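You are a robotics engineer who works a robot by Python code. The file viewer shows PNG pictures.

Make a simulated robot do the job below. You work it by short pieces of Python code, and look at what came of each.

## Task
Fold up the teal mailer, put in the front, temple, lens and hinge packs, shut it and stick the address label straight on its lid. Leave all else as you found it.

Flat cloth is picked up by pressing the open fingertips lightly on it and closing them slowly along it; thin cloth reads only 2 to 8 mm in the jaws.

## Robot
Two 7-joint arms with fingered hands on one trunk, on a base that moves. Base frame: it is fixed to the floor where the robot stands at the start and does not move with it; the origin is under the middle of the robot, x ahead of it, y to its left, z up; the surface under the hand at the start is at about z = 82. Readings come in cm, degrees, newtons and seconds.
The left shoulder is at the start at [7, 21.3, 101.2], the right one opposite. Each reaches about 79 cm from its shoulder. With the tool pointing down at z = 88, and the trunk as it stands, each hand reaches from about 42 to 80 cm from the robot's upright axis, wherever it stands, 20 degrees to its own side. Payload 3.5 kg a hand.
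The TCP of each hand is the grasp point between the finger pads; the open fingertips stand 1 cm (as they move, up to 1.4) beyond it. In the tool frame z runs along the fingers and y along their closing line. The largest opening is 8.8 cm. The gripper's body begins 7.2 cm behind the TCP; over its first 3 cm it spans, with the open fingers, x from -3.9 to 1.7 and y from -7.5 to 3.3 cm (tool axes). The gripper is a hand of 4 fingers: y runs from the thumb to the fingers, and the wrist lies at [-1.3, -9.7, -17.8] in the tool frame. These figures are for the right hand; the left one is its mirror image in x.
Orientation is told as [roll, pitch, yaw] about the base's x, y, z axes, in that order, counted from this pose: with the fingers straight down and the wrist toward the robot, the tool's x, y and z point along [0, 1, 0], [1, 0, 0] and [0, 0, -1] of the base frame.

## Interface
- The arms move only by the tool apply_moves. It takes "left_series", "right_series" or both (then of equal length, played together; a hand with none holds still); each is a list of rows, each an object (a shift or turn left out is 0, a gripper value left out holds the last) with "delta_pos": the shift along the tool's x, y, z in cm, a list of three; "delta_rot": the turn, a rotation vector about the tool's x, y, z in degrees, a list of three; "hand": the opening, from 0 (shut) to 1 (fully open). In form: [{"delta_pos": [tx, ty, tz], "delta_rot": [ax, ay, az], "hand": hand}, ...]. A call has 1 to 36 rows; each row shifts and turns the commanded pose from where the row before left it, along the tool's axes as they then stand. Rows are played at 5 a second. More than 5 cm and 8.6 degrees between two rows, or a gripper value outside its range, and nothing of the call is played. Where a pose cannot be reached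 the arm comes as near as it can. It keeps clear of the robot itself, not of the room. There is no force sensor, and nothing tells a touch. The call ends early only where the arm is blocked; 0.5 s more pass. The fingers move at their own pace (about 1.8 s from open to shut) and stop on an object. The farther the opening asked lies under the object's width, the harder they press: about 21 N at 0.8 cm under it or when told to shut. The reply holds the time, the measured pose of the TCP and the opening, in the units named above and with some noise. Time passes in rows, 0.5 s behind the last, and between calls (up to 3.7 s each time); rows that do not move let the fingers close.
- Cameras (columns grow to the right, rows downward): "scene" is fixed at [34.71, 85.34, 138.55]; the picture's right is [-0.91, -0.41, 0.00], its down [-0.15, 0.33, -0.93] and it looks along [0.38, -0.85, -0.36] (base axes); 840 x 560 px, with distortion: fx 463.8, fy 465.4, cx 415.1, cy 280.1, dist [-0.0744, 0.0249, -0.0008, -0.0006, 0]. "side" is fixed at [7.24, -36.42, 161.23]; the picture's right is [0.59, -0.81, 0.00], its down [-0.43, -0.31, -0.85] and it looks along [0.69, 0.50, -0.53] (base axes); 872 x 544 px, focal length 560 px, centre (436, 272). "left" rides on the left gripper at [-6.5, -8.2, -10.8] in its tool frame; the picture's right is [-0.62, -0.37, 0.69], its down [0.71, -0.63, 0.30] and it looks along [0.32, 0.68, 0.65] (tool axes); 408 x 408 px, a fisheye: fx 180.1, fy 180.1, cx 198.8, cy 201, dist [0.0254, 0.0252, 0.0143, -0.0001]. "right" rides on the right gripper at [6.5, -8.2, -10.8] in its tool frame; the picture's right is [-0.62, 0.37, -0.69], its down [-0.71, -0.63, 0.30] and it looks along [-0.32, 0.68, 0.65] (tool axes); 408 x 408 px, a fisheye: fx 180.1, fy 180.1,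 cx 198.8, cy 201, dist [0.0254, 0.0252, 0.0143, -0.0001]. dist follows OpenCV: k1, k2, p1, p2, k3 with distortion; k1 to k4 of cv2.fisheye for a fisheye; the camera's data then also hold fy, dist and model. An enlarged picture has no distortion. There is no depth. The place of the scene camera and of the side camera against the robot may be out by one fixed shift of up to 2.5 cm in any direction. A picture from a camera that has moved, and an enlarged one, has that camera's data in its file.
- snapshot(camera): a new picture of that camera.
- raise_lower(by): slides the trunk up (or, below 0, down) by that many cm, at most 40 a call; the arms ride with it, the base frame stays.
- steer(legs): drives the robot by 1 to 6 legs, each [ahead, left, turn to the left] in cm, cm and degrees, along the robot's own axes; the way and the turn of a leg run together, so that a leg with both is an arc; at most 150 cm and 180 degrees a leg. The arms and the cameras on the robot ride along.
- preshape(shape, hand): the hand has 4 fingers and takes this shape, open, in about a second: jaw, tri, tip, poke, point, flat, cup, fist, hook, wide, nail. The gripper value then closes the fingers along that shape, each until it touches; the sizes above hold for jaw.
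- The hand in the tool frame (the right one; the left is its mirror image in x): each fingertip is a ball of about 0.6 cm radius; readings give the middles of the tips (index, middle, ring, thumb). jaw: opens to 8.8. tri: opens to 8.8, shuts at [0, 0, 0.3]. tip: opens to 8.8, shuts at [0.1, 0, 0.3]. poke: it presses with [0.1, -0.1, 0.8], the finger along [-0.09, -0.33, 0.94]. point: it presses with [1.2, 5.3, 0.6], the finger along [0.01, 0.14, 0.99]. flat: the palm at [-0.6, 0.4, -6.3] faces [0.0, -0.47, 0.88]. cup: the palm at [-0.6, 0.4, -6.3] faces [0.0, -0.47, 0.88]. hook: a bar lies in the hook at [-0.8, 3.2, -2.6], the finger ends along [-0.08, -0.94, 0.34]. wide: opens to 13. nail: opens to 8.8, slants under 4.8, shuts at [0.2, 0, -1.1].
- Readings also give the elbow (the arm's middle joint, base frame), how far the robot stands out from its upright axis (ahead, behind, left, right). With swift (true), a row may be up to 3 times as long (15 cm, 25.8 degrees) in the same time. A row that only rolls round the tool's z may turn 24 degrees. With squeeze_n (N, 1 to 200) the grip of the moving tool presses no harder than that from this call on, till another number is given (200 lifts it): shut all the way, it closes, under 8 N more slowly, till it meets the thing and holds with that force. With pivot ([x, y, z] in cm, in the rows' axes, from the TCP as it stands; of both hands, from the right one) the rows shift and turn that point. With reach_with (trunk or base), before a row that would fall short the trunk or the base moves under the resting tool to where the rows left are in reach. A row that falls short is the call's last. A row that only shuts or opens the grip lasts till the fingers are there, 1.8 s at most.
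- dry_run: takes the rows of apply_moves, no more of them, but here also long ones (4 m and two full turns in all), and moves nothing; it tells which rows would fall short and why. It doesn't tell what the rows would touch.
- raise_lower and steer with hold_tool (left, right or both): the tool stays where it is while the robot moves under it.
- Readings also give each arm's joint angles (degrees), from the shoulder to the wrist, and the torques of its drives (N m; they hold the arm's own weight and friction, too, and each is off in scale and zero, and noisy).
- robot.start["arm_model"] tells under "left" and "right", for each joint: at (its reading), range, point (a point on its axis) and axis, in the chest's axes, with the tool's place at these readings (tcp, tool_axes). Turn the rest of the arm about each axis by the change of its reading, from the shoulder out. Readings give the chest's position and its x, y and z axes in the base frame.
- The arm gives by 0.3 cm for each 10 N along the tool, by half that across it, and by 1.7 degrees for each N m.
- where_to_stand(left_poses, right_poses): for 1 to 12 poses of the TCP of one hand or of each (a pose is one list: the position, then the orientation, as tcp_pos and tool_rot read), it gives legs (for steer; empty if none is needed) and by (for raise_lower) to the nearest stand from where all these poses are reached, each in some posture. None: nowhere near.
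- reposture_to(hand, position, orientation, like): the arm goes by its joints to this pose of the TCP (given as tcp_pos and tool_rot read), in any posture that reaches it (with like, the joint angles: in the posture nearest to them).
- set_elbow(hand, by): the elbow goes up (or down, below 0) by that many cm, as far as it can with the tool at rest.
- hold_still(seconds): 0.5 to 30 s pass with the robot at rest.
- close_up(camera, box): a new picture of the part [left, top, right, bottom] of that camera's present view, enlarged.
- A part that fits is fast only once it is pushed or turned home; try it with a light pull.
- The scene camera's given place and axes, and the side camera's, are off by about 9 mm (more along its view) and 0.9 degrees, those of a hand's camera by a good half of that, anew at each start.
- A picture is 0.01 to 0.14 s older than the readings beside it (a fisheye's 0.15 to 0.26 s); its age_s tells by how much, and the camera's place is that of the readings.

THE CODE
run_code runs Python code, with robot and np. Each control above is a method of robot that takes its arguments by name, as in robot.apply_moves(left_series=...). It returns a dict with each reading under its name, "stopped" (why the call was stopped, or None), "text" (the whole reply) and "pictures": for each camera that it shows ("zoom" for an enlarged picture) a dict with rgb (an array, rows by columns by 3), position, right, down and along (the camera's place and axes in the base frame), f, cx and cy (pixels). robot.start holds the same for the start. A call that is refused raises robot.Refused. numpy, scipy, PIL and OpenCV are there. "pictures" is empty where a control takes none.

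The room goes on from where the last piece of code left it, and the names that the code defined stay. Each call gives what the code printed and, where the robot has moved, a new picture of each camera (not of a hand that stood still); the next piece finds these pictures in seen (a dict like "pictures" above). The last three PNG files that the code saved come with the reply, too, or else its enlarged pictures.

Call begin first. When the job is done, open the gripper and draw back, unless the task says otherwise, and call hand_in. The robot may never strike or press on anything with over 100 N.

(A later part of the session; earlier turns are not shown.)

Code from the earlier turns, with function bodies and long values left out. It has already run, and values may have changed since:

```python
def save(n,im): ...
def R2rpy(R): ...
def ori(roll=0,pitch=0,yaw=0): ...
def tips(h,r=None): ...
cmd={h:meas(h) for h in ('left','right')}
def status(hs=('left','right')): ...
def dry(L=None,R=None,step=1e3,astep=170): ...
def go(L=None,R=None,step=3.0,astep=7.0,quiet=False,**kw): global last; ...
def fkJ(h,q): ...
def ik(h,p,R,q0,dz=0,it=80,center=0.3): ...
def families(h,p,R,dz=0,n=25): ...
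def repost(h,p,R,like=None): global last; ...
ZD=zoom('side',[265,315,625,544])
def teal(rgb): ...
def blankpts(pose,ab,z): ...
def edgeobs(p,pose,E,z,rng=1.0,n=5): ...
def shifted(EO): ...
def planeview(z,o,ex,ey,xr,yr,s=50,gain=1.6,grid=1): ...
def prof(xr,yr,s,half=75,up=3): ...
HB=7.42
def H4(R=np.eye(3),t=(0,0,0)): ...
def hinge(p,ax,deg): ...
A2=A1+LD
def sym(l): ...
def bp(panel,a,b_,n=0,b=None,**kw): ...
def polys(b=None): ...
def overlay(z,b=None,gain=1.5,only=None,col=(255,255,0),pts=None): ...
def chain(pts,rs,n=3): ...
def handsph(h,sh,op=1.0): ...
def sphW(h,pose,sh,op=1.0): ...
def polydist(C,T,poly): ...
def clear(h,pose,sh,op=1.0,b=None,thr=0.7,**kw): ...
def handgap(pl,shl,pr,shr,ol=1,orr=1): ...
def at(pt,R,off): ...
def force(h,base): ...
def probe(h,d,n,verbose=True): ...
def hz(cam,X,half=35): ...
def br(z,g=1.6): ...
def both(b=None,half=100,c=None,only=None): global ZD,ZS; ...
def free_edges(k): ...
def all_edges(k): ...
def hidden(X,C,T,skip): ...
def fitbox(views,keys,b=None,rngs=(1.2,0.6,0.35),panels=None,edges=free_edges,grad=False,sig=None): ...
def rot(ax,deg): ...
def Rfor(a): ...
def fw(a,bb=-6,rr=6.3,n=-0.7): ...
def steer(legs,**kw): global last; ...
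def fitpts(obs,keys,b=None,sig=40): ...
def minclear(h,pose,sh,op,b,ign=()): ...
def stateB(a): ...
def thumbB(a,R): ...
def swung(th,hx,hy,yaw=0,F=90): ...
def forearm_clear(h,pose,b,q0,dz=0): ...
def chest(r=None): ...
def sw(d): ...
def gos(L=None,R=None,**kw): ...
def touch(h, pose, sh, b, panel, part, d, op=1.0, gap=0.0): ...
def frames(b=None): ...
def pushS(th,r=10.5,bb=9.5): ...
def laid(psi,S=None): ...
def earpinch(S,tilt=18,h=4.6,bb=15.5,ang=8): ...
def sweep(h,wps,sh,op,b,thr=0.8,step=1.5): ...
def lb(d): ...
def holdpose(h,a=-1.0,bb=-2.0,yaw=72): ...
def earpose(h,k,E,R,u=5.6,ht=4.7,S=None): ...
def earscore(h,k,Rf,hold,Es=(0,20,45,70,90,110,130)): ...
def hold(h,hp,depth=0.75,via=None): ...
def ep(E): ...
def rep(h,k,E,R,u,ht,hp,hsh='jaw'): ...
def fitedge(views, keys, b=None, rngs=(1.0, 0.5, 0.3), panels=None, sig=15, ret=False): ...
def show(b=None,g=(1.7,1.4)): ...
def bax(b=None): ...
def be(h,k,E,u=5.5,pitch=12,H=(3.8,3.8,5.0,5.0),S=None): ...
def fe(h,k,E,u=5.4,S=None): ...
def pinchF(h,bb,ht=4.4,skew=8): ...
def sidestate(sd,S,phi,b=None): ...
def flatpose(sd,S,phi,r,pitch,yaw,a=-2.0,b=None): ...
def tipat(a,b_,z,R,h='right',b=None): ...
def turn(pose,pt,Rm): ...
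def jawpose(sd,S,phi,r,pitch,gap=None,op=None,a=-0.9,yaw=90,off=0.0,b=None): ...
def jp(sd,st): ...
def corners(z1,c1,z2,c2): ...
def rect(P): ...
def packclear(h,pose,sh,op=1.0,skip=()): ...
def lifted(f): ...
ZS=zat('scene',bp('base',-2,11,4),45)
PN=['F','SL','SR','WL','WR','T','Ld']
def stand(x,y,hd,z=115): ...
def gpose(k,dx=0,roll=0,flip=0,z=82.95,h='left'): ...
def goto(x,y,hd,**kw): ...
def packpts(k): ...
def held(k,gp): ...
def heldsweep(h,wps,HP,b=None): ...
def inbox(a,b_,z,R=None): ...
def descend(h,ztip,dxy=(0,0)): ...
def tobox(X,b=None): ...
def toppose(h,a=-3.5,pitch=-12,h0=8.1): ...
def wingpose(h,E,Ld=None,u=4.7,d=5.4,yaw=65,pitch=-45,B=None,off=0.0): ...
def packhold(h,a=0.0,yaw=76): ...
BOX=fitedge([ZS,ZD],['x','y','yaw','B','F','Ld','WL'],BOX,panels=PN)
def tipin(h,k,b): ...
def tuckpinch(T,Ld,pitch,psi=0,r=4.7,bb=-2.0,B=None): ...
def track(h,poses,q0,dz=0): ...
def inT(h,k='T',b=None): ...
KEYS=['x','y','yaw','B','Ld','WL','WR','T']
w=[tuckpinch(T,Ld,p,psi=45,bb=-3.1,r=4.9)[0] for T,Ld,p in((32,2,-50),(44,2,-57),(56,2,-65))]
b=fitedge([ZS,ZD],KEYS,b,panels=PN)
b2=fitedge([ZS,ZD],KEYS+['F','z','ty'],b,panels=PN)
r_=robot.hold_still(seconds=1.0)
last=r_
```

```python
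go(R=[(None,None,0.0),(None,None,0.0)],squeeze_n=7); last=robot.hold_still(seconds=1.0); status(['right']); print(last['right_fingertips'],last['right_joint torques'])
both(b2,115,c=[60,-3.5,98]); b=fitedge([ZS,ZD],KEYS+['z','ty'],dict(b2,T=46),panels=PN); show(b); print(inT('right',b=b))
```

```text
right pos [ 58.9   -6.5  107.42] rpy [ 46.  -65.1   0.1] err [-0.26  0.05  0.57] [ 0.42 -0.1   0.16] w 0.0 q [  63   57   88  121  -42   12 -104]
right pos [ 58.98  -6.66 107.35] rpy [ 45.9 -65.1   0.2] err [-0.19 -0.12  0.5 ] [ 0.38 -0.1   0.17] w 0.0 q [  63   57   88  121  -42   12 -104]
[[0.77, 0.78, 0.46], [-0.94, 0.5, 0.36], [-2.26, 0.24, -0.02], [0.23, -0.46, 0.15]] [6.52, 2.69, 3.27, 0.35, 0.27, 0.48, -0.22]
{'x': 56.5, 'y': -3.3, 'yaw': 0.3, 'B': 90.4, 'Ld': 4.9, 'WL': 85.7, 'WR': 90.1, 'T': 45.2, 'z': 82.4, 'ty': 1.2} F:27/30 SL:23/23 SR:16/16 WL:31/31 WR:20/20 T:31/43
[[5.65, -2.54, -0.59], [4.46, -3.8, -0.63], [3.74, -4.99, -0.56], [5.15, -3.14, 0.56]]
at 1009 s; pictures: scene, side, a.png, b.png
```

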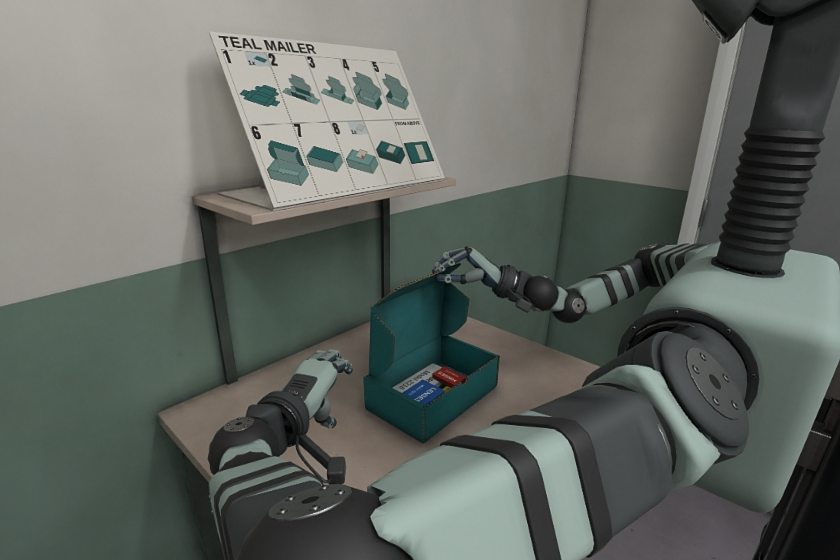

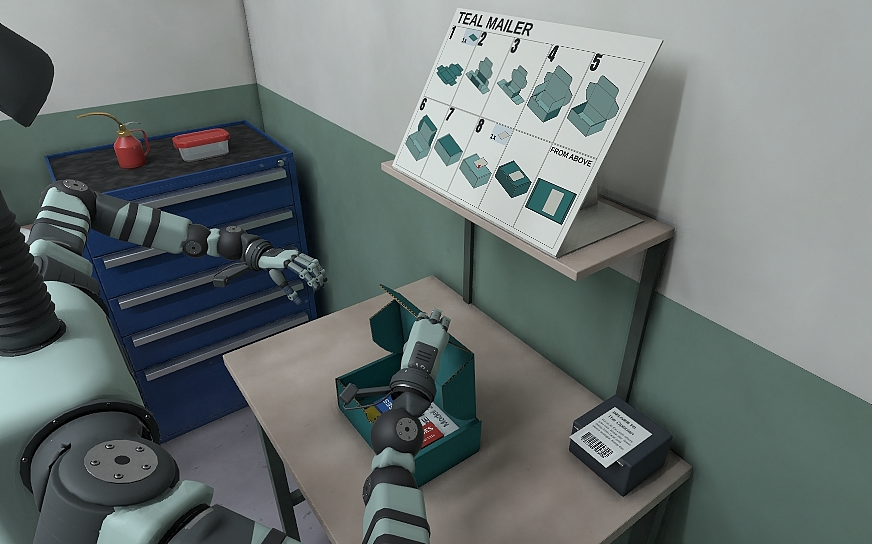

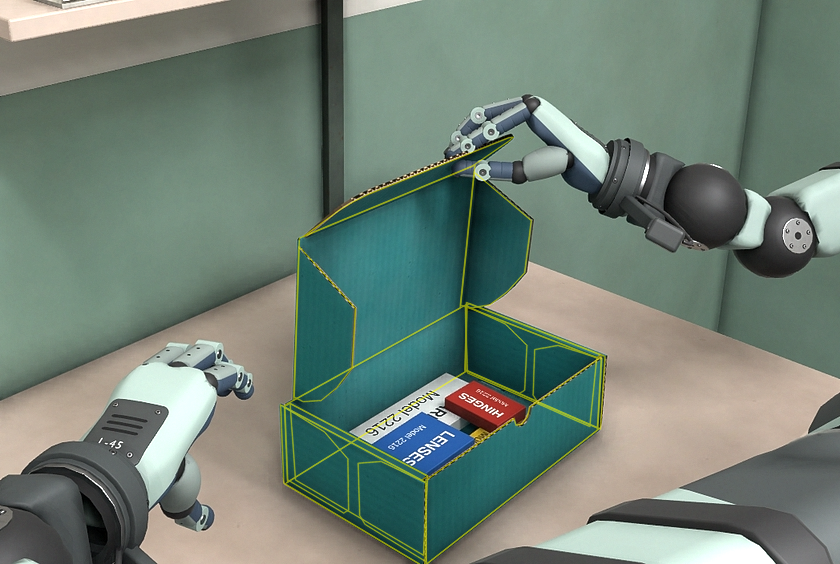

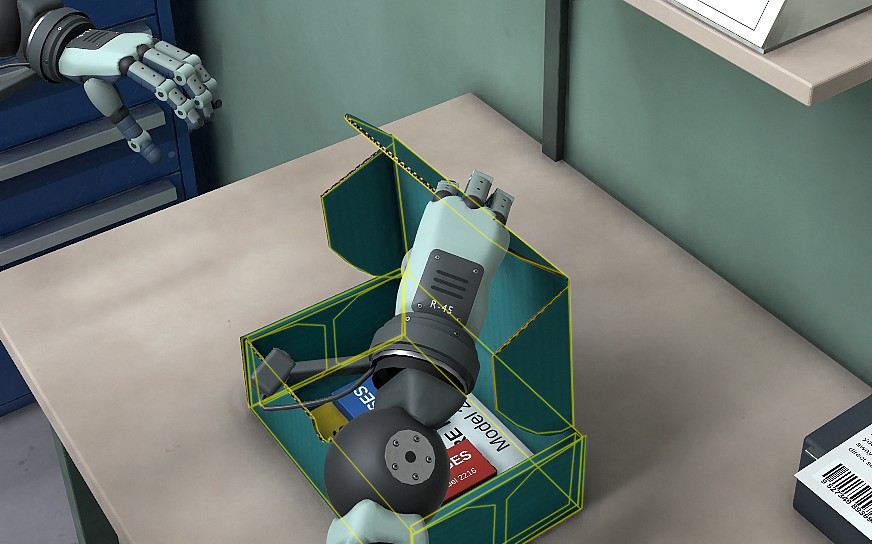

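```python
rest=[tuckpinch(T,Ld,p,psi=45,bb=-3.1,r=5.1) for T,Ld,p in((66,2,-70),(76,2,-76),(86,2,-82),(96,2,-87),(104,2,-90))]
tp=toppose('left',a=-5.2)
print(tp[0],R2rpy(tp[1]))
for p_,S in rest: print(S['T'],handgap(tp,'jaw',p_,'jaw',1,0),clear('right',p_,'jaw',0,b=S,thr=1.2),clear('left',tp,'jaw',1,b=dict(S,Ld=8),thr=1.2))
wl=[(tp[0]+[-2,4,6],tp[1],1.0),(tp[0]+[0,0,1.5],tp[1])]
print(sweep('left',wl,'jaw',1,b,thr=1.2),dry(L=wl)[:100]); print(dry(R=[r[0] for r in rest])[:300])
```

```text
[50.17 13.14 89.62] [  0.   -12.   -89.15]
66 (19.0, 'ring f', 'thumb') {'index-T': -0.1, 'mid-T': -0.0, 'ring f-T': -0.0, 'thumb-T': -0.1} {'index-F': 0.4, 'index-EFL': 0.4, 'mid-EFL': 0.6, 'ring f-EFL': 0.7, 'index-SL': 0.2, 'mid-SL': 0.2, 'ring f-SL': 0.2, 'index-UL': 0.1, 'mid-UL': 0.1, 'ring f-UL': 0.1, 'index-IL': 0.2, 'mid-IL': 0.2, 'ring f-IL': 0.2}
76 (18.4, 'index', 'cam') {'index-T': -0.0, 'mid-T': -0.1, 'ring f-T': -0.1, 'thumb-T': -0.1} {'index-F': 0.4, 'index-EFL': 0.4, 'mid-EFL': 0.6, 'ring f-EFL': 0.7, 'index-SL': 0.2, 'mid-SL': 0.2, 'ring f-SL': 0.2, 'index-UL': 0.1, 'mid-UL': 0.1, 'ring f-UL': 0.1, 'index-IL': 0.2, 'mid-IL': 0.2, 'ring f-IL': 0.2}
86 (17.5, 'index', 'cam') {'index-T': -0.0, 'mid-T': -0.1, 'ring f-T': -0.2, 'thumb-T': -0.1} {'index-F': 0.4, 'index-EFL': 0.4, 'mid-EFL': 0.6, 'ring f-EFL': 0.7, 'index-SL': 0.2, 'mid-SL': 0.2, 'ring f-SL': 0.2, 'index-UL': 0.1, 'mid-UL': 0.1, 'ring f-UL': 0.1, 'index-IL': 0.2, 'mid-IL': 0.2, 'ring f-IL': 0.2}
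96 (16.9, 'index', 'cam') {'index-T': -0.0, 'mid-T': -0.2, 'ring f-T': -0.4, 'thumb-T': -0.1} {'index-F': 0.4, 'index-EFL': 0.4, 'mid-EFL': 0.6, 'ring f-EFL': 0.7, 'index-SL': 0.2, 'mid-SL': 0.2, 'ring f-SL': 0.2, 'index-UL': 0.1, 'mid-UL': 0.1, 'ring f-UL': 0.1, 'index-IL': 0.2, 'mid-IL': 0.2, 'ring f-IL': 0.2}
104 (16.4, 'index', 'cam') {'index-T': 0.0, 'mid-T': -0.3, 'ring f-T': -0.5, 'thumb-T': -0.1} {'index-F': 0.4, 'index-EFL': 0.4, 'mid-EFL': 0.6, 'ring f-EFL': 0.7, 'index-SL': 0.2, 'mid-SL': 0.2, 'ring f-SL': 0.2, 'index-UL': 0.1, 'mid-UL': 0.1, 'ring f-UL': 0.1, 'index-IL': 0.2, 'mid-IL': 0.2, 'ring f-IL': 0.2}
{} every row is in reach
left fingertips at the last pose, as now bent (base frame): [[60.7, 25.8, 91.6
every row is in reach
right fingertips at the last pose, as now bent (base frame): [[64.1, 8.8, 103.5], [64.8, 7.4, 103.3], [65.1, 6.0, 103.0], [64.1, 8.3, 102.3]]
at 1009 s; pictures: scene, side
```

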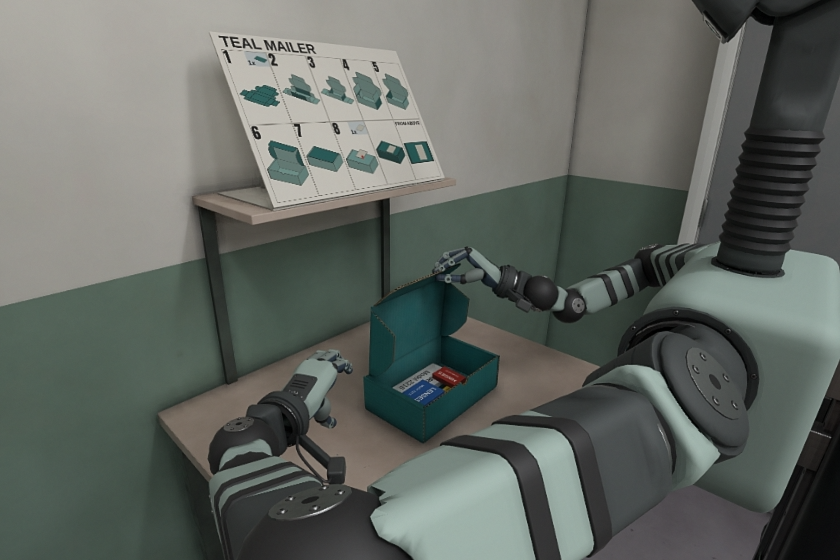

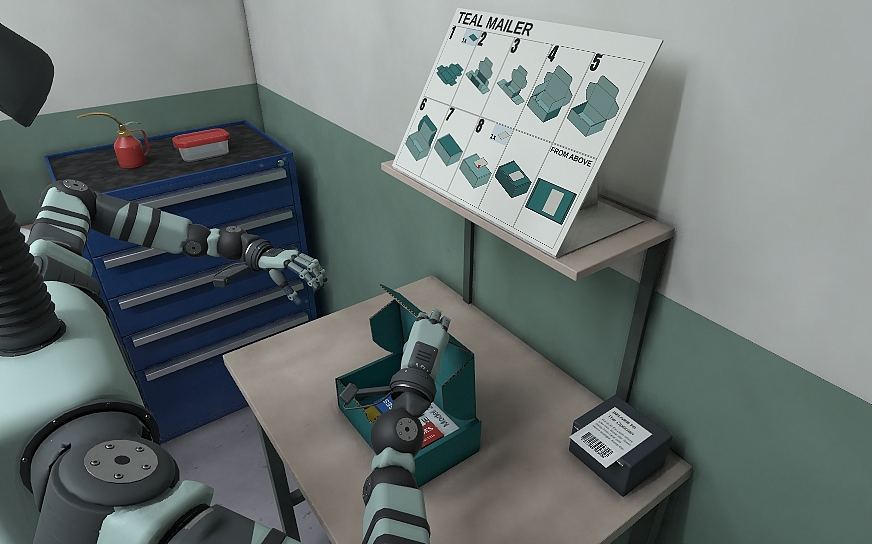

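```python
tp=toppose('left',a=-4.5)
wl=[(tp[0]+[-2,4,6],tp[1],1.0),(tp[0]+[0,0,1.2],tp[1])]
gos(L=wl,step=2.5); print([np.round(tobox(t),2).tolist() for t in tips('left')])
baseL=np.array(last['left_joint torques'])
go(L=[(tp[0]-[0,0,0.55],tp[1])],step=0.4); print('press',force('left',baseL),[np.round(tobox(t),2).tolist() for t in tips('left')])
both(b,115,c=[60,-3.5,98]); b=fitedge([ZS,ZD],KEYS+['z','ty'],dict(b,ty=0.3,z=82.3),panels=PN); show(b); print(inT('right',b=b)); status()
```

```text
left pos [50.93 13.16 90.92] rpy [ -0.1 -11.8 -88.9] err [0.06 0.01 0.1 ] [0.2  0.1  0.23] w 8.22 q [ 122   41   28  105   -3  -33 -102]
[[-5.76, 11.57, 9.49], [-4.45, 11.52, 9.23], [-3.03, 11.65, 9.66], [-5.31, 21.39, 7.42]]
left pos [50.9  13.17 89.43] rpy [  0.2 -12.2 -88.8] err [0.04 0.03 0.36] [-0.2  -0.2   0.39] w 8.2 q [ 119   40   28  104   -4  -32 -103]
press [1.03 2.37 6.49] [[-5.77, 11.59, 8.03], [-4.3, 11.48, 7.87], [-3.04, 11.68, 8.22], [-5.34, 21.39, 5.89]]
{'x': 56.5, 'y': -3.3, 'yaw': 0.1, 'B': 90.5, 'Ld': 2.9, 'WL': 83.7, 'WR': 90.9, 'T': 47.6, 'z': 82.2, 'ty': 0.6} F:11/12 SL:15/15 T:24/25 SR:8/8 WL:16/17 WR:12/12
[[5.41, -2.57, -0.42], [4.44, -3.82, -0.53], [3.64, -5.03, -0.48], [4.96, -3.25, 0.65]]
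left pos [50.9  13.17 89.43] rpy [  0.2 -12.2 -88.8] err [0.04 0.03 0.36] [-0.2  -0.2   0.39] w 8.2 q [ 119   40   28  104   -4  -32 -103]
right pos [ 59.13  -6.76 107.12] rpy [ 45.9 -65.    0.4] err [-0.03 -0.21  0.27] [0.38 0.   0.37] w 0.0 q [  63   57   88  121  -42   13 -104]
at 1012 s; pictures: scene, left, side, a.png, b.png
```

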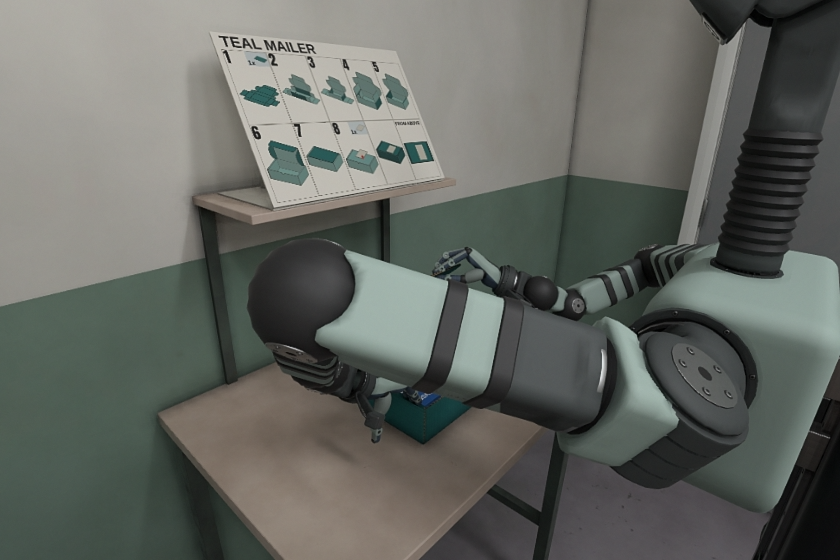

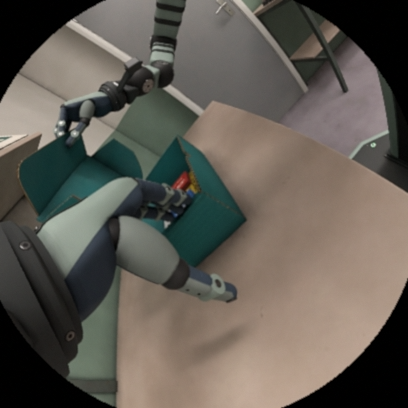

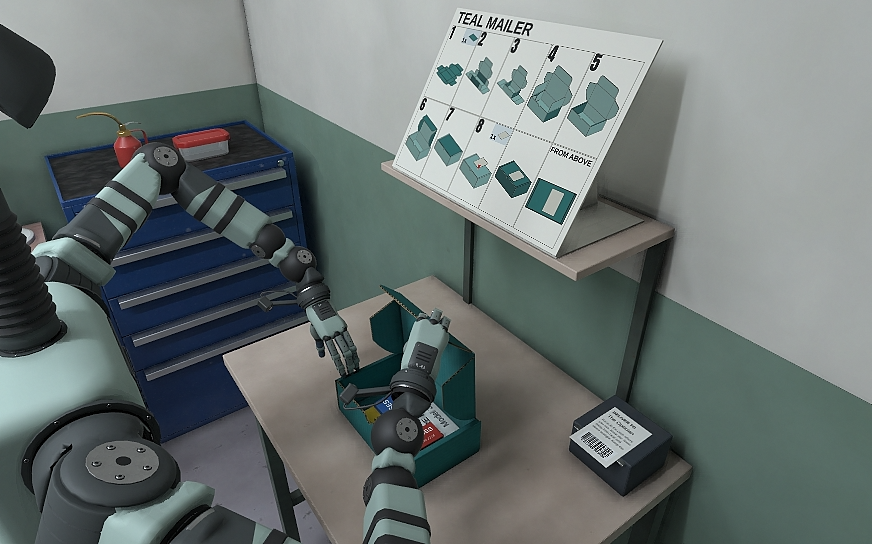

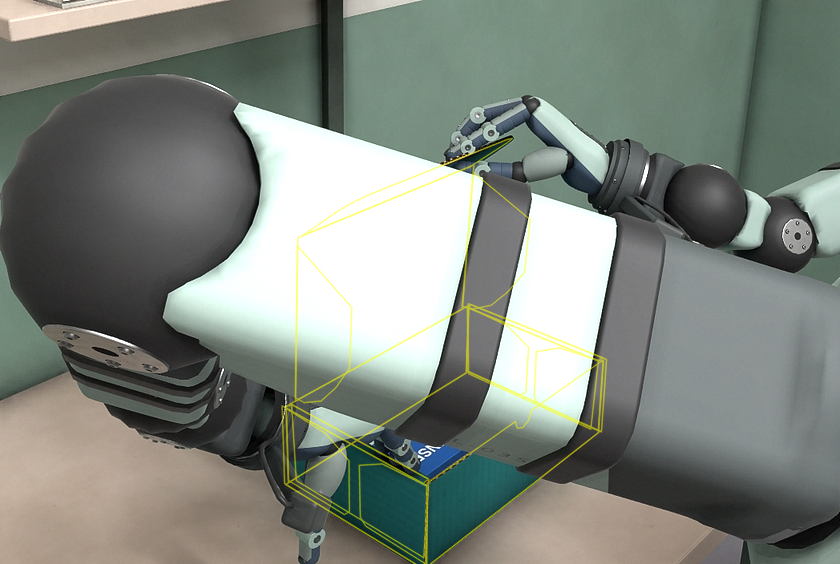

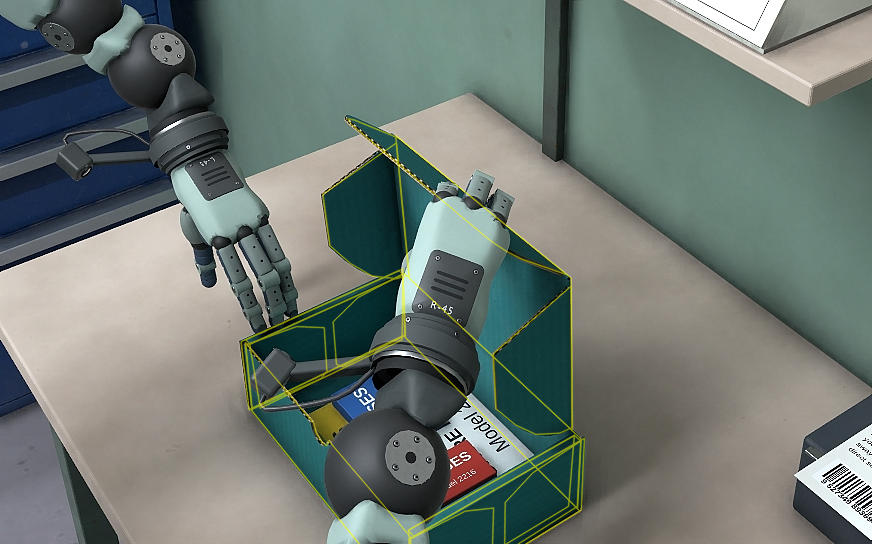

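```python
gos(R=[r[0] for r in rest[:3]],step=0.4,astep=3); print(last['right_fingertips'])
b=dict(b,T=80,Ld=3,ty=0,z=82.29); both(b,115,c=[60,-3.5,98]); zl=hz('left',bp('T',A2+1,0,b=b),55)
b=fitedge([ZS,ZD],KEYS,b,panels=PN); show(b); save('a.png',overlay(zl,b,1.6)); print(inT('right',b=b))
```

```text
right pos [ 57.96  -6.74 104.73] rpy [ 45.4 -82.3   0.2] err [-0.23 -0.18  0.36] [ 0.06 -0.3  -0.25] w 0.0 q [  55   50   84  110  -58   -7 -117]
[[0.76, 0.37, 0.44], [-0.87, 0.49, 0.33], [-2.38, 0.36, -0.02], [-0.01, -0.61, 0.29]]
{'x': 56.5, 'y': -3.3, 'yaw': 0.0, 'B': 89.7, 'Ld': 3.1, 'WL': 85.7, 'WR': 89.6, 'T': 80.2} F:21/22 SL:15/15 SR:8/8 WL:13/13 WR:12/12 T:22/24
[[5.54, -2.58, -0.36], [4.45, -3.8, -0.46], [3.62, -5.1, -0.32], [5.11, -3.22, 0.63]]
at 1015 s; pictures: scene, right, side, b.png, a.png
```

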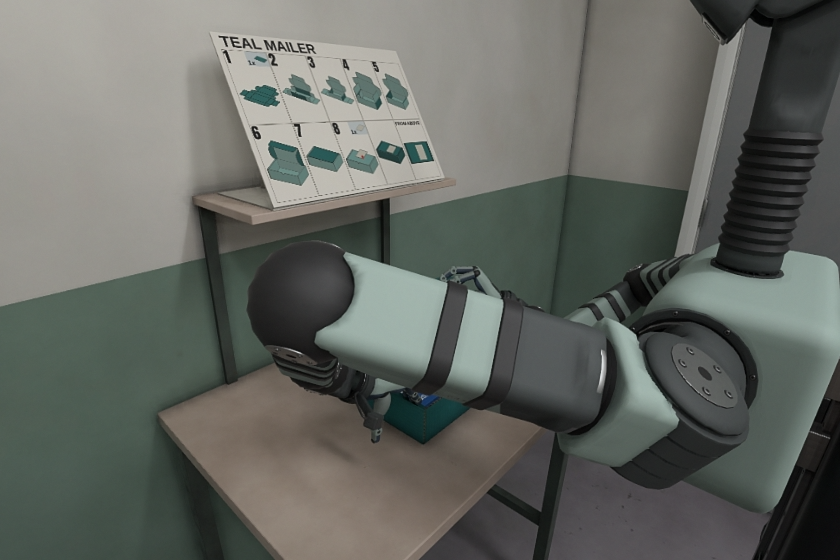

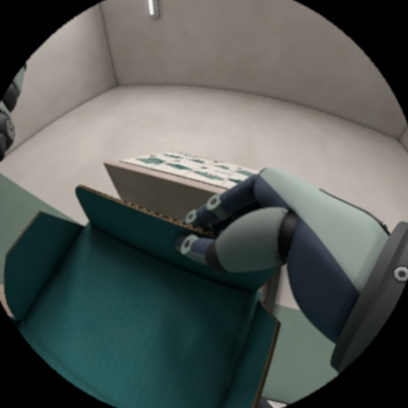

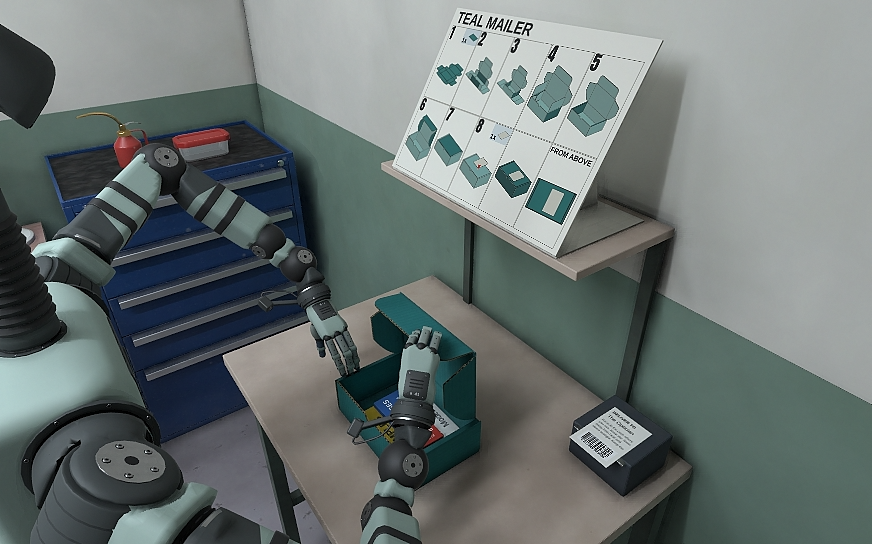

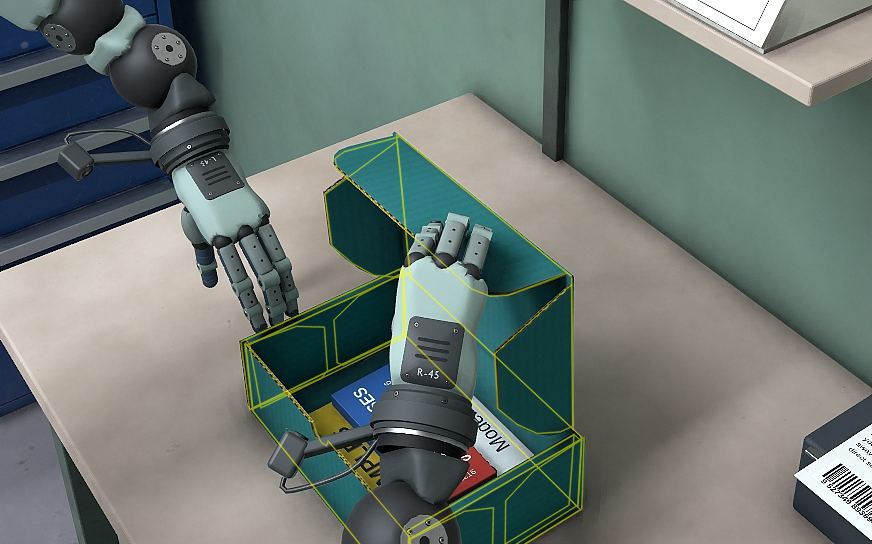

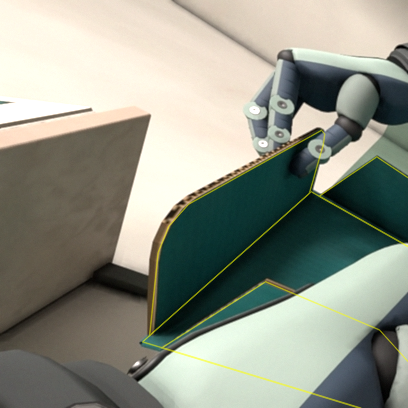

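```python
gos(R=[r[0] for r in rest[3:]],step=0.4,astep=3); print(last['right_fingertips'])
b=dict(b,T=99); both(b,115,c=[60,-3.5,98]); zl=hz('left',bp('T',A2+1,0,b=b),55)
b=fitedge([ZS,ZD],KEYS,b,panels=PN); print(inT('right',b=b)); save('c.png',overlay(ZD,b,1.4))
w=[tuckpinch(T,Ld,p,psi=45,bb=-3.1,r=5.1)[0] for T,Ld,p in((94,2,-86),(84,2,-81),(74,2,-75))]
gos(R=w,step=0.6,astep=3,quiet=True)
go(R=[(None,None,0.45)],squeeze_n=200)
b=dict(b,T=70); both(b,115,c=[60,-3.5,98]); zl=hz('left',bp('T',A2+1,0,b=b),55)
b=fitedge([ZS,ZD],KEYS,b,panels=PN); show(b); save('a.png',overlay(zl,b,1.6)); print(inT('right',b=b))
```

```text
right pos [ 58.3   -6.56 103.11] rpy [-128.4  -89.5  174. ] err [-0.07 -0.    0.35] [-0.05 -0.5  -0.25] w 0.0 q [  52   45   84  101  -64  -17 -118]
[[0.55, 0.36, 0.37], [-1.07, 0.68, 0.41], [-2.45, 0.61, 0.09], [-0.16, -0.79, 0.3]]
{'x': 56.5, 'y': -3.3, 'yaw': -0.1, 'B': 88.4, 'Ld': 4.7, 'WL': 85.9, 'WR': 90.6, 'T': 97.7} F:22/22 SL:15/15 SR:8/8 WL:11/12 WR:12/12 T:24/24
[[5.18, -2.56, -0.35], [3.95, -3.66, -0.45], [3.22, -4.85, -0.25], [4.93, -3.1, 0.86]]
right pos [ 58.26  -6.72 105.39] rpy [ 45.3 -74.8   0.2] err [-0.09 -0.16 -0.06] [ 0.08  0.2  -0.36] w 3.68 q [  57   53   86  116  -52    1 -113]
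{'x': 56.5, 'y': -3.3, 'yaw': -0.0, 'B': 90.3, 'Ld': 1.7, 'WL': 85.3, 'WR': 89.6, 'T': 64.4} F:18/18 SL:15/15 T:22/27 SR:8/8 WL:14/14 WR:12/12
[[5.7, -2.71, -1.73], [4.63, -3.82, -1.72], [4.0, -4.98, -1.93], [4.61, -3.16, 3.49]]
at 1019 s; pictures: scene, right, side, c.png, b.png, a.png
```

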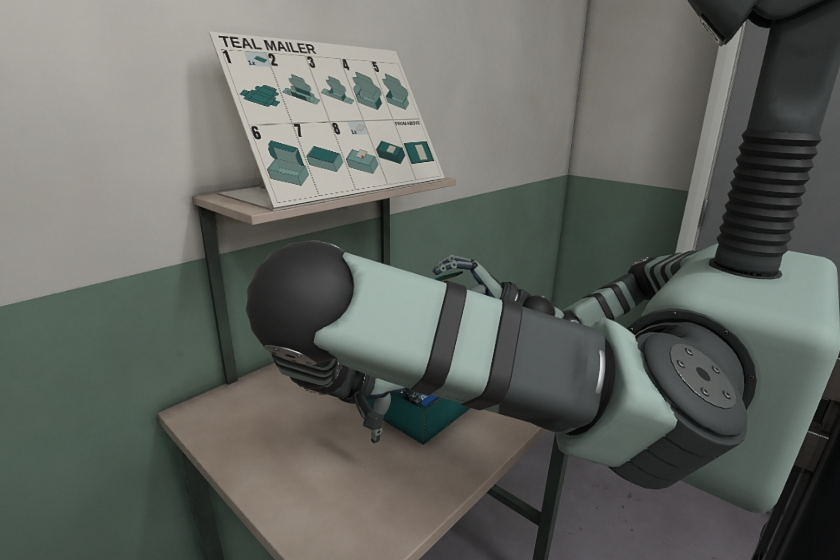

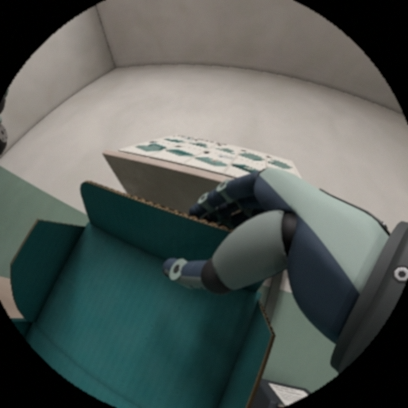

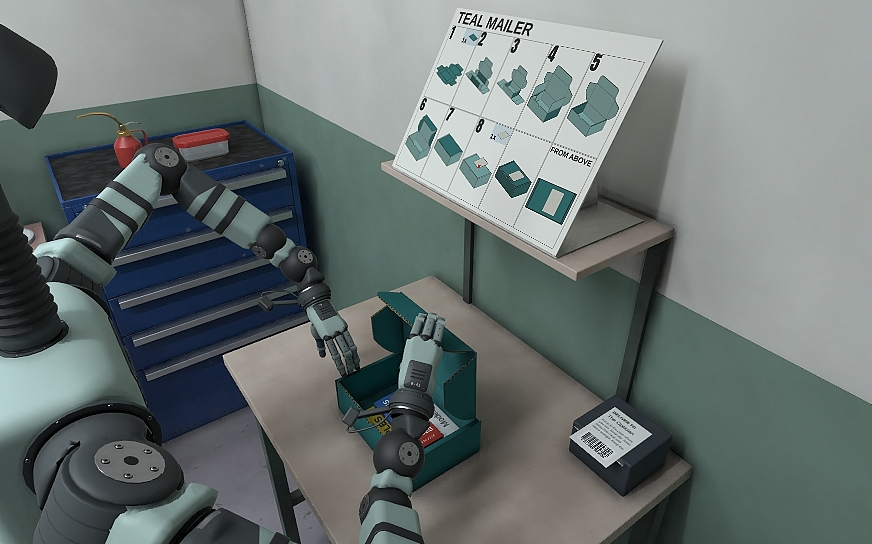

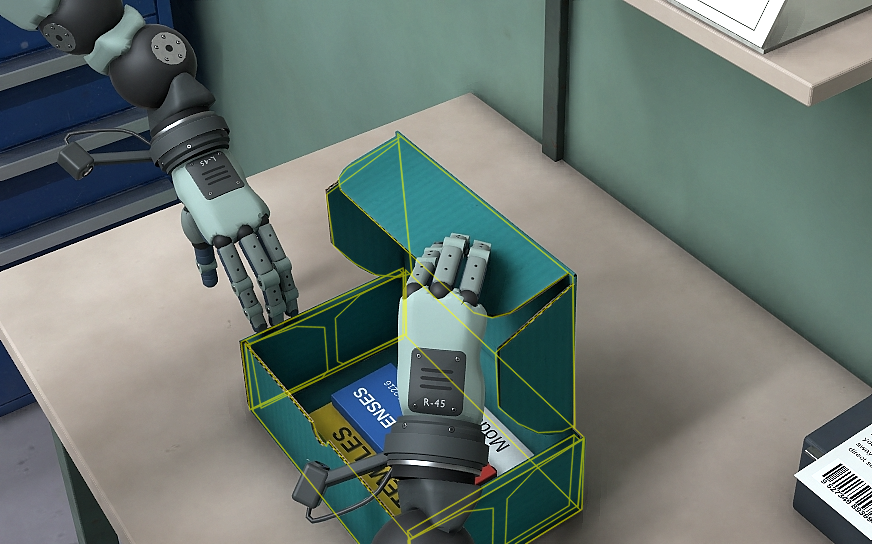

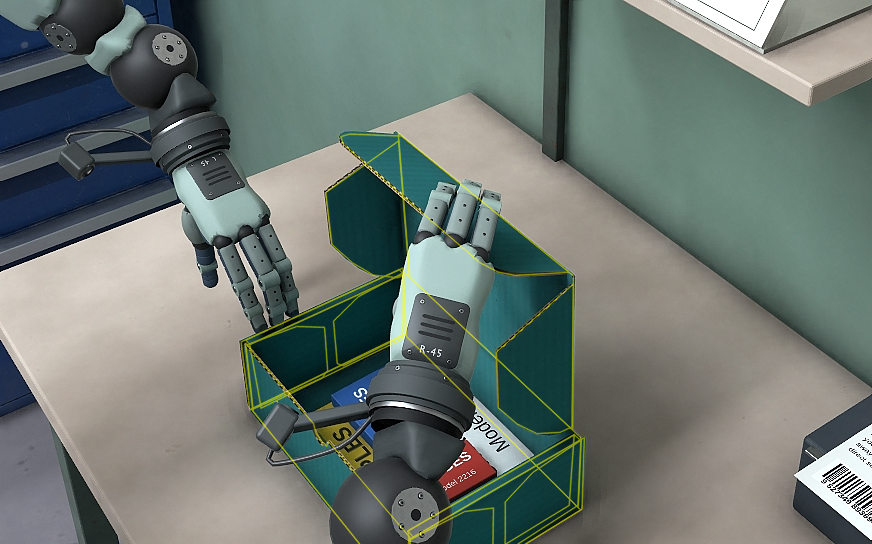

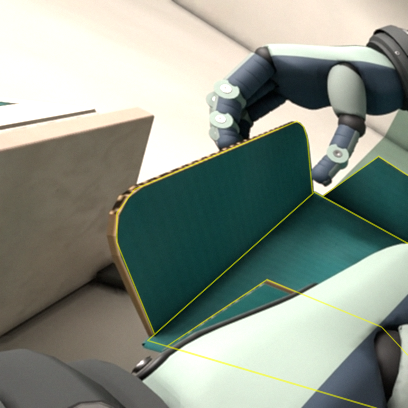

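```python
BOX.update({k:b[k] for k in KEYS}); BOX['z']=82.29; BOX['ty']=0
def thumbpose(Ld,T,r,pitch,op,psi=30,bb=0.0,off=0.0,b=None,B=90):
    S=dict(b or BOX,T=T,Ld=Ld,B=B)
    R=ori(0,pitch,S['yaw'])@rot([0,1,0],psi)
    p,R=at(bp('T',A2+r,bb,-0.70-off,b=S),R,(0,-0.7-4.3*op,0.3-0.2*op))
    return (p,R,op),S
def fingersOnLid(ps,S):
    op=ps[2]; t=np.array([[0.5,0.6+4.3*op,.25],[-0.9,0.6+4.4*op,.3],[-2.3,0.6+4.4*op,0]])
    Ti=np.linalg.inv(frames(S)['Ld'])
    return [np.round((Ti@np.r_[ps[0]+ps[1]@v,1])[:3]-[A2,0,0],1).tolist() for v in t]
def tipgap(S):
    v=tobox(bp('T',A2+6.65,0,-0.09,b=S),S); return round(v[0]+HB-0.09,2),round(v[2]-7.28,2)
seqC=[(2,65,4.7,0,.6),(12,68,4.7,0,.6),(24,71,4.6,-2,.6),(36,73,4.5,-5,.6),(46,76,4.4,-10,.6),(53,85,4.3,-18,.6),(57,95,4.2,-27,.6),(60,104,4.1,-35,.6),(64,105,4.1,-39,.6),(68,104,4.1,-42,.6),(72,103,4.1,-45,.6)]
for psi in(0,20,35):
    CP=[thumbpose(*s,psi=psi) for s in seqC]
    qs,m,e=track('right',[c[0] for c in CP],[110,45,74,101,35,-1,-10]); print(psi,m,e,np.round(qs[0]).astype(int),np.round(qs[-1]).astype(int),round(np.abs(np.diff(qs,axis=0)).max()))
for s,(ps,S) in zip(seqC,CP): print(s,ps[0],fingersOnLid(ps,S),tipgap(S),clear('right',ps,'jaw',ps[2],b=S,thr=0.6))
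```

```text
0 0 26.0 [133   8  58  89  59  -7  -9] [106 -23  30 126  84  20 124] 22
20 7 0.0 [125  26  67  98  51   1  -7] [102  13  41 133  39 103   7] 42
35 8 0.0 [118  37  72 102  42   4  -8] [  43   47   80  129  -59   30 -129] 44
(2, 65, 4.7, 0, 0.6) [ 62.64  -3.45 106.74] [[2.6, 0.4, -2.5], [1.8, -0.7, -2.5], [1.2, -2.0, -2.5]] (np.float64(8.16), np.float64(17.22)) {'thumb-T': -0.0}
(12, 68, 4.7, 0, 0.6) [ 59.67  -3.45 105.46] [[1.3, 0.4, -2.3], [0.5, -0.7, -2.2], [-0.1, -2.0, -2.0]] (np.float64(5.19), np.float64(15.48)) {'thumb-T': -0.0}
(24, 71, 4.6, -2, 0.6) [ 56.63  -3.45 103.42] [[-0.0, 0.4, -2.0], [-0.9, -0.7, -1.7], [-1.4, -2.0, -1.5]] (np.float64(2.2), np.float64(12.8)) {'thumb-T': -0.0}
(36, 73, 4.5, -5, 0.6) [ 54.14  -3.45 100.97] [[-1.1, 0.4, -1.6], [-1.9, -0.7, -1.2], [-2.4, -2.0, -0.9]] (np.float64(-0.12), np.float64(9.69)) {'mid-Ld': 0.5, 'ring f-Ld': 0.1, 'thumb-T': -0.0}
(46, 76, 4.4, -10, 0.6) [52.55 -3.45 98.65] [[-1.9, 0.4, -1.3], [-2.6, -0.7, -0.8], [-3.0, -2.0, -0.5]] (np.float64(-1.4), np.float64(6.66)) {'mid-Ld': 0.1, 'ring f-Ld': -0.3, 'thumb-T': -0.0}
(53, 85, 4.3, -18, 0.6) [51.97 -3.45 96.75] [[-2.4, 0.4, -1.2], [-3.2, -0.7, -0.8], [-3.6, -2.0, -0.4]] (np.float64(-1.39), np.float64(3.87)) {'index-Ld': 0.5, 'mid-Ld': 0.1, 'ring f-Ld': -0.4, 'thumb-T': -0.0}
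(57, 95, 4.2, -27, 0.6) [51.98 -3.45 95.74] [[-2.7, 0.4, -1.5], [-3.5, -0.7, -1.1], [-3.9, -2.0, -0.8]] (np.float64(-0.65), np.float64(2.1)) {'mid-Ld': 0.4, 'ring f-Ld': 0.0, 'thumb-T': -0.0}
(60, 104, 4.1, -35, 0.6) [52.12 -3.45 95.1 ] [[-2.8, 0.4, -1.8], [-3.6, -0.7, -1.5], [-4.1, -2.0, -1.3]] (np.float64(0.23), np.float64(0.91)) {'ring f-Ld': 0.5, 'thumb-T': -0.0}
(64, 105, 4.1, -39, 0.6) [51.83 -3.45 94.24] [[-2.9, 0.4, -1.8], [-3.7, -0.7, -1.5], [-4.2, -2.0, -1.3]] (np.float64(0.32), np.float64(-0.13)) {'ring f-Ld': 0.5, 'thumb-T': -0.0}
(68, 104, 4.1, -42, 0.6) [51.5  -3.45 93.36] [[-2.9, 0.4, -1.8], [-3.7, -0.7, -1.4], [-4.2, -2.0, -1.2]] (np.float64(0.24), np.float64(-1.12)) {'ring f-Ld': 0.4, 'thumb-T': -0.0}
(72, 103, 4.1, -45, 0.6) [51.24 -3.45 92.47] [[-3.0, 0.4, -1.7], [-3.7, -0.7, -1.4], [-4.2, -2.0, -1.1]] (np.float64(0.24), np.float64(-2.12)) {'thumb-F': 0.4, 'ring f-Ld': 0.3, 'thumb-T': -0.0}
at 1019 s; pictures: none, as the robot has not moved
```

```python
def bracepose(off=0.0,bt=4.2,pitch=-12,ht=6.3,yaw=-87.2,b=None):
    S=b or BOX; R=ori(0,pitch,S['yaw']+yaw)
    # index tip behind the back wall
    p=bp('base',HB+0.09+0.65+off,bt-4.8,ht,b=S)
    return at(p,R,(-0.5,4.9,0.2))
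bpz=bracepose(); print(bpz[0],clear('left',bpz,'jaw',1,b=dict(BOX,Ld=40,T=75,B=90),thr=1.5))
for st in((6,0,0,115),(6,0,0,108),(6,0,0,122),(4,0,-12,115),(2,0,-20,115),(2,-6,-10,115),(4,4,-15,115),(2,0,-20,108)):
    CH=stand(*st)
    ql,e,m,P=ik('left',bpz[0],bpz[1],[100,40,30,90,-10,-30,-100])
    out=[]
    for psi in(10,25,40,55):
        CP=[thumbpose(*s,psi=psi) for s in seqC]
        qs,mm,ee=track('right',[c[0] for c in CP],[110,45,74,101,35,-1,-10]); out.append((psi,mm,ee,round(np.abs(np.diff(qs,axis=0)).max())))
    print(st,'L',round(e,1),round(m),int(ql[3]),out)
CH=None
```

```text
[64.92  0.91 87.77] {'index-B': 0.0, 'mid-B': 1.4, 'thumb-B': -0.1, 'index-Ld': 0.0, 'mid-Ld': 1.4, 'thumb-Ld': -0.1, 'thumb-UL': 1.4, 'thumb-IL': 1.4, 'thumb-WL': 0.9}
(6, 0, 0, 115) L 0.0 35 56 [(10, 0, 35.0, 36), (25, 7, 0.0, 46), (40, 9, 0.0, 34), (55, 14, 0.0, 20)]
(6, 0, 0, 108) L 0.0 37 61 [(10, 0, 24.1, 26), (25, 3, 0.0, 17), (40, 5, 0.0, 36), (55, 9, 0.0, 22)]
(6, 0, 0, 122) L 0.0 31 44 [(10, 0, 42.3, 58), (25, 14, 0.0, 74), (40, 16, 0.0, 27), (55, 21, 0.0, 16)]
(4, 0, -12, 115) L 0.0 51 67 [(10, 10, 0.0, 40), (25, 20, 0.0, 42), (40, 24, 0.0, 22), (55, 28, 0.0, 16)]
(2, 0, -20, 115) L 0.0 61 70 [(10, 3, 0.0, 17), (25, 15, 0.0, 26), (40, 25, 0.0, 17), (55, 31, 0.0, 13)]
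(2, -6, -10, 115) L 0.0 52 55 [(10, 9, 0.0, 27), (25, 6, 0.0, 28), (40, 30, 0.0, 23), (55, 34, 0.0, 16)]
(4, 4, -15, 115) L 0.0 51 69 [(10, 20, 0.0, 16), (25, 21, 0.0, 33), (40, 25, 0.0, 19), (55, 31, 0.0, 14)]
(2, 0, -20, 108) L 0.0 54 74 [(10, 0, 1.3, 17), (25, 12, 0.0, 18), (40, 22, 0.0, 16), (55, 30, 0.0, 14)]
at 1019 s; pictures: none, as the robot has not moved
```

```python
pl,Rl=cmd['left']; pr,Rr=cmd['right']
up=frames()['T'][:3,2]; outd=frames()['T'][:3,0]
p1=pr-0.7*up
wr=[(p1,Rr),(p1+4.0*outd+[0,-2,0],Rr),(p1+6*outd+[0,-5,3],Rr)]
wl=[(pl+[0,0,2],Rl),(pl+[0,6,6],Rl)]
print(sweep('right',wr,'jaw',0.45,BOX),sweep('left',wl,'jaw',1,BOX))
gos(R=wr,step=1.5,quiet=True); gos(L=wl,step=1.5)
goto(3,-2,-15,hold_tool='both')
b=dict(BOX); both(b,115,c=[60,-3.5,98]); b=fitedge([ZS,ZD],KEYS+['F'],b,panels=PN); show(b); print(chest())
```

```text
{} {'index-SL': 0.6, 'mid-SL': 0.6, 'ring f-SL': 0.6, 'index-UL': 0.6, 'mid-UL': 0.6, 'ring f-UL': 0.6, 'index-IL': 0.6, 'mid-IL': 0.6, 'ring f-IL': 0.6}
left pos [50.74 19.27 95.18] rpy [  0.  -12.  -89.1] err [-0.13  0.12  0.11] [-0.    0.    0.05] w 8.22 q [ 133   47   21  104    0  -44 -104]
None [12.24, 29.77, -33.2] [  3.06  -1.95 115.2 ]
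left pos [50.94 19.07 95.07] rpy [  0.  -12.1 -89.6] err [ 0.2   0.07 -0.08] [ 0.08  0.06 -0.04] w 8.22 q [ 162   64   -8  106   11  -49 -115]
right pos [ 53.24 -11.75 111.59] rpy [ 45.  -75.    0.7] err [-0.07  0.14  0.06] [-0.06 -0.06 -0.07] w 3.73 q [  68   41   89  113  -38    4 -104]

{'x': 56.5, 'y': -3.3, 'yaw': -0.0, 'B': 90.7, 'Ld': 0.8, 'WL': 85.6, 'WR': 89.3, 'T': 65.3, 'F': 90.8} F:23/24 SL:23/23 SR:8/8 WL:14/15 WR:12/12 T:19/19
(array([  3.05,  -1.95, 115.2 ]), array([[ 0.97,  0.26,  0.  ],
       [-0.26,  0.97,  0.  ],
       [-0.  , -0.  ,  1.  ]]))
at 1029 s; pictures: scene, right, left, side, a.png, b.png
```

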